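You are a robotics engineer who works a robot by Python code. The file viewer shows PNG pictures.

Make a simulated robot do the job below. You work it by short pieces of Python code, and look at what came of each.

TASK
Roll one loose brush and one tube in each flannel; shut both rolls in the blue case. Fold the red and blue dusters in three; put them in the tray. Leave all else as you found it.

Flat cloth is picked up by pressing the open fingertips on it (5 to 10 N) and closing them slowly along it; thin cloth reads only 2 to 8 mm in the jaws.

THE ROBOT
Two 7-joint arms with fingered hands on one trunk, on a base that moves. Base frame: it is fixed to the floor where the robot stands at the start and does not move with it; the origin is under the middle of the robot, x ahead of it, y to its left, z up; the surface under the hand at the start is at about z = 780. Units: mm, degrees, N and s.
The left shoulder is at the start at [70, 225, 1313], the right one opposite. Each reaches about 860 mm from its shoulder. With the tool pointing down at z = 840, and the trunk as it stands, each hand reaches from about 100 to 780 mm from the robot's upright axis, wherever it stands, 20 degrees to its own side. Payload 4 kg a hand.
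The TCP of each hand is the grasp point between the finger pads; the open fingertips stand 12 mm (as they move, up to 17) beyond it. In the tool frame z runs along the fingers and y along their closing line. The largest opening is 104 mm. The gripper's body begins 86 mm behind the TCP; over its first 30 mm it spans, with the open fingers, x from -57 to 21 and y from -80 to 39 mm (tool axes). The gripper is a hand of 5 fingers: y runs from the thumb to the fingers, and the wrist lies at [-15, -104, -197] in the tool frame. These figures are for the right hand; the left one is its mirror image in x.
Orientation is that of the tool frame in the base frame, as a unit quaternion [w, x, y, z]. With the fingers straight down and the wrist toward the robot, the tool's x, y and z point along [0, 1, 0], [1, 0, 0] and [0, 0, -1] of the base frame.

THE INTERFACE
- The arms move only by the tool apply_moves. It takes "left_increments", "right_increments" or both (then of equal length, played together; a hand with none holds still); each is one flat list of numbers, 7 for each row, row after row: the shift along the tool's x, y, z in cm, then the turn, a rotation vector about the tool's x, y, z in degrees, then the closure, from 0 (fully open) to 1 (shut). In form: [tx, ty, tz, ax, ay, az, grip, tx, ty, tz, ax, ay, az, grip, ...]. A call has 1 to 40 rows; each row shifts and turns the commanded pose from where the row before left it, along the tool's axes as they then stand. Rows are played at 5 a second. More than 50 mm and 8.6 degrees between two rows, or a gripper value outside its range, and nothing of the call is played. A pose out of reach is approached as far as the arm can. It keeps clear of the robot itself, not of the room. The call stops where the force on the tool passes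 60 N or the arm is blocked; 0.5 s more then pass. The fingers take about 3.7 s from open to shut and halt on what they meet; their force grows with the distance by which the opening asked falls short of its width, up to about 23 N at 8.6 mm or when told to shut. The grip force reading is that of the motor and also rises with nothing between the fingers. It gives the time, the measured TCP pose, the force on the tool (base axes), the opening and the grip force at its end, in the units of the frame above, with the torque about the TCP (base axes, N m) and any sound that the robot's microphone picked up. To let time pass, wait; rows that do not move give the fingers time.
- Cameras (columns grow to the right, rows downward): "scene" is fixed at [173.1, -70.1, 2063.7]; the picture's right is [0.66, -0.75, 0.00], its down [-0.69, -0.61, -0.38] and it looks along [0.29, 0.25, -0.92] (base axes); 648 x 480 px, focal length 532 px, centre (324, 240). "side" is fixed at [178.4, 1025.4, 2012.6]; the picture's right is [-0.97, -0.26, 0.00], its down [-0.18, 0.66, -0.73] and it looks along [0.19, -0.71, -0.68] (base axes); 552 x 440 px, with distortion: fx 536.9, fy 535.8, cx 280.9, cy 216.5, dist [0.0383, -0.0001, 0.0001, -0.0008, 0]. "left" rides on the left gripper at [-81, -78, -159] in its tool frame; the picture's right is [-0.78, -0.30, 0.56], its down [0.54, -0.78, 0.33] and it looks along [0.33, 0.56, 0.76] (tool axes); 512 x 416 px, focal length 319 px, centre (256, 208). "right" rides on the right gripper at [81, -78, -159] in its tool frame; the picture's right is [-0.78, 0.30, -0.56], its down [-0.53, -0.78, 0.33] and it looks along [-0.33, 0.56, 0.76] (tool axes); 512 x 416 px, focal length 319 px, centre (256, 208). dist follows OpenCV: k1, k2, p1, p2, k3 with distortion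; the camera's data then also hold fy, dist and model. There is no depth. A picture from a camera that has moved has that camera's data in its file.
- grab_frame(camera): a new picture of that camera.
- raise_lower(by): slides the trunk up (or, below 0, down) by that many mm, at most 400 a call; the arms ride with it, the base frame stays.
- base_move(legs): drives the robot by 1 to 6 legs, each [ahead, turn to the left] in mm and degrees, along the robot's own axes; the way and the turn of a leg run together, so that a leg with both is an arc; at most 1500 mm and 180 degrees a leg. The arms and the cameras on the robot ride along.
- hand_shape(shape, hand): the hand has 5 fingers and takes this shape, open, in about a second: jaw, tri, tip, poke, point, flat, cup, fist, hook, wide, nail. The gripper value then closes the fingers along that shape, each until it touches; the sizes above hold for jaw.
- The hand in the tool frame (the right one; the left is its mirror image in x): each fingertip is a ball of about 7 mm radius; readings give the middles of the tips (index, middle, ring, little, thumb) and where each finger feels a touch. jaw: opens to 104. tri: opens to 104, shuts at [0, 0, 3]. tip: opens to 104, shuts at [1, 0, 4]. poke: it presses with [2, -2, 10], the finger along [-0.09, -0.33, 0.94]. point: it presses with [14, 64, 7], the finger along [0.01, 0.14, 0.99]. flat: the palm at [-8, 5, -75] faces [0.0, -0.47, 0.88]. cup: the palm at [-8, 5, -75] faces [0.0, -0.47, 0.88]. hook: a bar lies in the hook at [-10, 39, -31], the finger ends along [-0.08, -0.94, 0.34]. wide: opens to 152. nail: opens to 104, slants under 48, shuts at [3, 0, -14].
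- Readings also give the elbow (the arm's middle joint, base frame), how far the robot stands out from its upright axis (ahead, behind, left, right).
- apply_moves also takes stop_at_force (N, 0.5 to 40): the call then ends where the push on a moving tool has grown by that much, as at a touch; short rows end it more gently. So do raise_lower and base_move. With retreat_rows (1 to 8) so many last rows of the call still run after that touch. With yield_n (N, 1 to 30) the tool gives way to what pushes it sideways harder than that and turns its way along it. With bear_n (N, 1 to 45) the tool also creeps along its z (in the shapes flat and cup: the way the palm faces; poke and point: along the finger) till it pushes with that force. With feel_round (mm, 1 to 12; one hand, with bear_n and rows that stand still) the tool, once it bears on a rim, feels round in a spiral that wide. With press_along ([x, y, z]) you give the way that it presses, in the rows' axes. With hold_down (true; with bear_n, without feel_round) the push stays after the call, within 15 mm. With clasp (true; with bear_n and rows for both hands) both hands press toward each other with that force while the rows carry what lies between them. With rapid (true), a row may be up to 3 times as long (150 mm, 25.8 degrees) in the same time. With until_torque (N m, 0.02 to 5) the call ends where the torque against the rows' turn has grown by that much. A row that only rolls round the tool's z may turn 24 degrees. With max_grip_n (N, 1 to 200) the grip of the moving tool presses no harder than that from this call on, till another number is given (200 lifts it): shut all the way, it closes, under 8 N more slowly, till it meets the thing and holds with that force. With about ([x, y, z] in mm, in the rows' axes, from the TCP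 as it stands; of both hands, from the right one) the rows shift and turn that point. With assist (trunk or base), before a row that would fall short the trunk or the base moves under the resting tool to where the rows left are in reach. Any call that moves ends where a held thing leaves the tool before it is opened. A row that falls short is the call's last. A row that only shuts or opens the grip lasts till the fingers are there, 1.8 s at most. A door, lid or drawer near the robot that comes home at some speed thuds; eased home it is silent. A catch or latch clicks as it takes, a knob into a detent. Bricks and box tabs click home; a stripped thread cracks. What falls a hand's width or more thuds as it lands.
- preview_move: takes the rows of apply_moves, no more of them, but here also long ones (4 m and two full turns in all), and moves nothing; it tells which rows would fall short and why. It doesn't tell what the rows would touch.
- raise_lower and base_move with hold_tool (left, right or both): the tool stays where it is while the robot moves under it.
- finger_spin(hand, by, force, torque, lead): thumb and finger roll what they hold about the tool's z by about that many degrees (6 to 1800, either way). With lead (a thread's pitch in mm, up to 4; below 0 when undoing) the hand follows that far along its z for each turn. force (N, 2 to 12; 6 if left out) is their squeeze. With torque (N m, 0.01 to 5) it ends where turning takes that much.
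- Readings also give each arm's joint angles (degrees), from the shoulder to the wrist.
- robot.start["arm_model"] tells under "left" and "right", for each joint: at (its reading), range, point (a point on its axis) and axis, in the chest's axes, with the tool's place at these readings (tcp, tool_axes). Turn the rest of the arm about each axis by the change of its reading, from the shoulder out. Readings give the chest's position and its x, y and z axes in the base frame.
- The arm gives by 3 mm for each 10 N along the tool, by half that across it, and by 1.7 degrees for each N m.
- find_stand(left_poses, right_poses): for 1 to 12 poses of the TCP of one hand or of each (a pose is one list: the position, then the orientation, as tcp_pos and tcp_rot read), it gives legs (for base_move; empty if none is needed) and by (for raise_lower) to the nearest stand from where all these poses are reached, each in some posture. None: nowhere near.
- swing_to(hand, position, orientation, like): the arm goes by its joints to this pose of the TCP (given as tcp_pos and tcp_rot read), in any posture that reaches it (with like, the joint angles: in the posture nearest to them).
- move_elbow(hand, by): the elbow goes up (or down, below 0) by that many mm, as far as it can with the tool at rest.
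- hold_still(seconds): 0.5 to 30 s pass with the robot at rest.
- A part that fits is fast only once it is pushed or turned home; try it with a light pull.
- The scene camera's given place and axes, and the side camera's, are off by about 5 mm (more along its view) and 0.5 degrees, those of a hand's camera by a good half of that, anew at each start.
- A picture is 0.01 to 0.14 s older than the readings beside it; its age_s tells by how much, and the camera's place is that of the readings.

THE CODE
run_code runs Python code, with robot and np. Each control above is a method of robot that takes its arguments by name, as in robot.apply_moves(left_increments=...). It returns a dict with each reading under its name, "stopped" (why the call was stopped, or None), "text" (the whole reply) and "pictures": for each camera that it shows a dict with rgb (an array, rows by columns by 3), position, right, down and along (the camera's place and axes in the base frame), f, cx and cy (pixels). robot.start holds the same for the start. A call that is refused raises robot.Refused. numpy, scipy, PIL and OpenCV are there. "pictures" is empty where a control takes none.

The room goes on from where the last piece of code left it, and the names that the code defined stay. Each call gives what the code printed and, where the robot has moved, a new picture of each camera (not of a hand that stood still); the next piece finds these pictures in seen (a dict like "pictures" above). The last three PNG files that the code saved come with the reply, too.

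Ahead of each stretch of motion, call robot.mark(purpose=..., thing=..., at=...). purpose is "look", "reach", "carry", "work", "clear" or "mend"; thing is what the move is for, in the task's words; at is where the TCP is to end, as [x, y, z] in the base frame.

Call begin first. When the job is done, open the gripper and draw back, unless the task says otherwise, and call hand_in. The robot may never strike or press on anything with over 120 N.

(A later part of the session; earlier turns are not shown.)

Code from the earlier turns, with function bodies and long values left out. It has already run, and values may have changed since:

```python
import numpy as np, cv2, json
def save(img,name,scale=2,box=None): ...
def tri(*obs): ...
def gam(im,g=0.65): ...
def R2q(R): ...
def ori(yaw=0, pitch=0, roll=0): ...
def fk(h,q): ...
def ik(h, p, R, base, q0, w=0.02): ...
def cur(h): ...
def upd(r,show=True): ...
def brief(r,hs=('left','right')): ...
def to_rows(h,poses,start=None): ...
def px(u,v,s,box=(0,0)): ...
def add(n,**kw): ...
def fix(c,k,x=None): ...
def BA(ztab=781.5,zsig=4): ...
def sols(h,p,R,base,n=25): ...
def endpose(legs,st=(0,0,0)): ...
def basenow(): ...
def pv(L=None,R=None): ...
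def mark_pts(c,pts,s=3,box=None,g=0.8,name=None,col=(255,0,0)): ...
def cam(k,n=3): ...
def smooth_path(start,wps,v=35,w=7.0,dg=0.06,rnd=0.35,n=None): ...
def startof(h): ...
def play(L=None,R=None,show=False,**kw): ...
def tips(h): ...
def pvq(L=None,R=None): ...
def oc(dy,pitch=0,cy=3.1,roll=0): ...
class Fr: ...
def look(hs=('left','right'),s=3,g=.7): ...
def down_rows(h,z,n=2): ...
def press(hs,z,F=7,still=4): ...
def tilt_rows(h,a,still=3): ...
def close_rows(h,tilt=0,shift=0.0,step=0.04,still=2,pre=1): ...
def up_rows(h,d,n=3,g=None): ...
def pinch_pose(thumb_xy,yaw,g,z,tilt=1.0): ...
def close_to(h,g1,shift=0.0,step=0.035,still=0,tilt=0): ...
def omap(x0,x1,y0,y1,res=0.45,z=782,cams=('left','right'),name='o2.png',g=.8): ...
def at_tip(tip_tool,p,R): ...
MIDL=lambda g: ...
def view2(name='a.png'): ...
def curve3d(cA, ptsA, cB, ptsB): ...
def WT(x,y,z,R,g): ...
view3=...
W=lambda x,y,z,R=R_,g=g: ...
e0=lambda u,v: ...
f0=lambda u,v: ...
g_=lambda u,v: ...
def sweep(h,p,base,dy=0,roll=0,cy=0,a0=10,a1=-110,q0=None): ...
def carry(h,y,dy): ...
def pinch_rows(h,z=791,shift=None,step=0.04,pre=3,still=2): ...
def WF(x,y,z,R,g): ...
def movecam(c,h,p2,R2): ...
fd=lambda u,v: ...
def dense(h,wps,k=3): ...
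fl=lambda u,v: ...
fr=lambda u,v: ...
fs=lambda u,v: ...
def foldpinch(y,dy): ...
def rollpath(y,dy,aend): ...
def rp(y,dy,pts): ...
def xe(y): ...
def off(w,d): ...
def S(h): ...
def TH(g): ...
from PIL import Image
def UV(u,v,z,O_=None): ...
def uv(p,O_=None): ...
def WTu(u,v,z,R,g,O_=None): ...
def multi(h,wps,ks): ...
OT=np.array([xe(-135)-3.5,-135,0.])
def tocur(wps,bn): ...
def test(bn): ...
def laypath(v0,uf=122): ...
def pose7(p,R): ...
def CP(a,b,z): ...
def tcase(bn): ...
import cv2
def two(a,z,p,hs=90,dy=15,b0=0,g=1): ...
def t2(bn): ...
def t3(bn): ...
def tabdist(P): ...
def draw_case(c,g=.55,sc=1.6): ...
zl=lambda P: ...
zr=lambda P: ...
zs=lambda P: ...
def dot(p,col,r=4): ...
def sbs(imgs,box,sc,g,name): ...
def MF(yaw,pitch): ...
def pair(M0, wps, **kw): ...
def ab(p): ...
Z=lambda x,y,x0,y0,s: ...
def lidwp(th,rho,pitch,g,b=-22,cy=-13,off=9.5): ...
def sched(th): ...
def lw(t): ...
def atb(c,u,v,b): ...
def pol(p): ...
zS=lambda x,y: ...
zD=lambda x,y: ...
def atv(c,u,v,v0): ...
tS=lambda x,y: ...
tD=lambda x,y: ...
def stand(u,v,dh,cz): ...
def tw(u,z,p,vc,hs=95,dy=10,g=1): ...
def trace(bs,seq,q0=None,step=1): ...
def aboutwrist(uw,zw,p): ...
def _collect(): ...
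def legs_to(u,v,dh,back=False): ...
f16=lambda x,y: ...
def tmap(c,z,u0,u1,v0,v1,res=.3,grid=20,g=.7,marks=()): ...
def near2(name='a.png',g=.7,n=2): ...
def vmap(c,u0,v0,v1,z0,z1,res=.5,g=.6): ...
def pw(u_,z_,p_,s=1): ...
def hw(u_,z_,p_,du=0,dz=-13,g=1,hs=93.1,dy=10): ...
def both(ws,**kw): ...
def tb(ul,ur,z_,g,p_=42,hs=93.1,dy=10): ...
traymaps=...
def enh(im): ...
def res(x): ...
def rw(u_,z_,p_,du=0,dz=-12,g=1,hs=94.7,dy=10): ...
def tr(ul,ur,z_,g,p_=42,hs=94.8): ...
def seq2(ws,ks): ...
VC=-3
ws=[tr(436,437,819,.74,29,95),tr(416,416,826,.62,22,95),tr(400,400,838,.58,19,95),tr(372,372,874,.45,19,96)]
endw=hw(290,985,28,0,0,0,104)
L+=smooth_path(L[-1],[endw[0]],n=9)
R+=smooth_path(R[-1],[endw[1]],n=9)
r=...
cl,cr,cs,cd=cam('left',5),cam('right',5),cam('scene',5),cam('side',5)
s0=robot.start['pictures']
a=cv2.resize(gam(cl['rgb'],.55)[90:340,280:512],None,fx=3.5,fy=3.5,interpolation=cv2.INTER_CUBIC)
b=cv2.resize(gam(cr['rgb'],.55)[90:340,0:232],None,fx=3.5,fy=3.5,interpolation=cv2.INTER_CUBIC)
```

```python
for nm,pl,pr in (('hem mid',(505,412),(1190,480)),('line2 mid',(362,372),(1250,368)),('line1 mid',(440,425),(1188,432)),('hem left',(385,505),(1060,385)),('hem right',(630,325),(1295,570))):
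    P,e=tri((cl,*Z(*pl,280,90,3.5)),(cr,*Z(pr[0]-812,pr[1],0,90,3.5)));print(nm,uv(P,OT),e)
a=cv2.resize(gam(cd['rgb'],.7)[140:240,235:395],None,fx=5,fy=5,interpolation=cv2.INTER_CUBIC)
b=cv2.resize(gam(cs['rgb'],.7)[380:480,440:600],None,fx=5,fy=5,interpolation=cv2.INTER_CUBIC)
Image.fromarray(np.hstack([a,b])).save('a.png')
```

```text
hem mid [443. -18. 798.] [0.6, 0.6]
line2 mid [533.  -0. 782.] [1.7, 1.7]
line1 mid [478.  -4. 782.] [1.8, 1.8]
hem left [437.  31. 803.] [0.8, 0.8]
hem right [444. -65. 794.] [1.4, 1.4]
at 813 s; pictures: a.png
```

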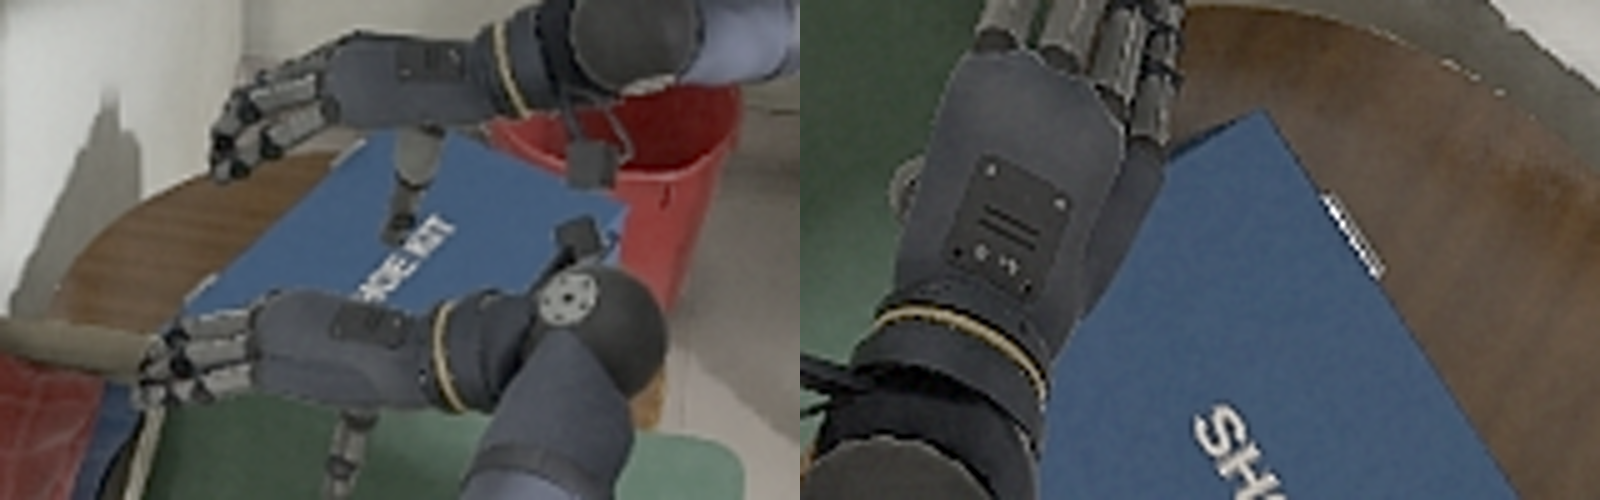

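Request:
hand_in()

```text
Handed in.
```

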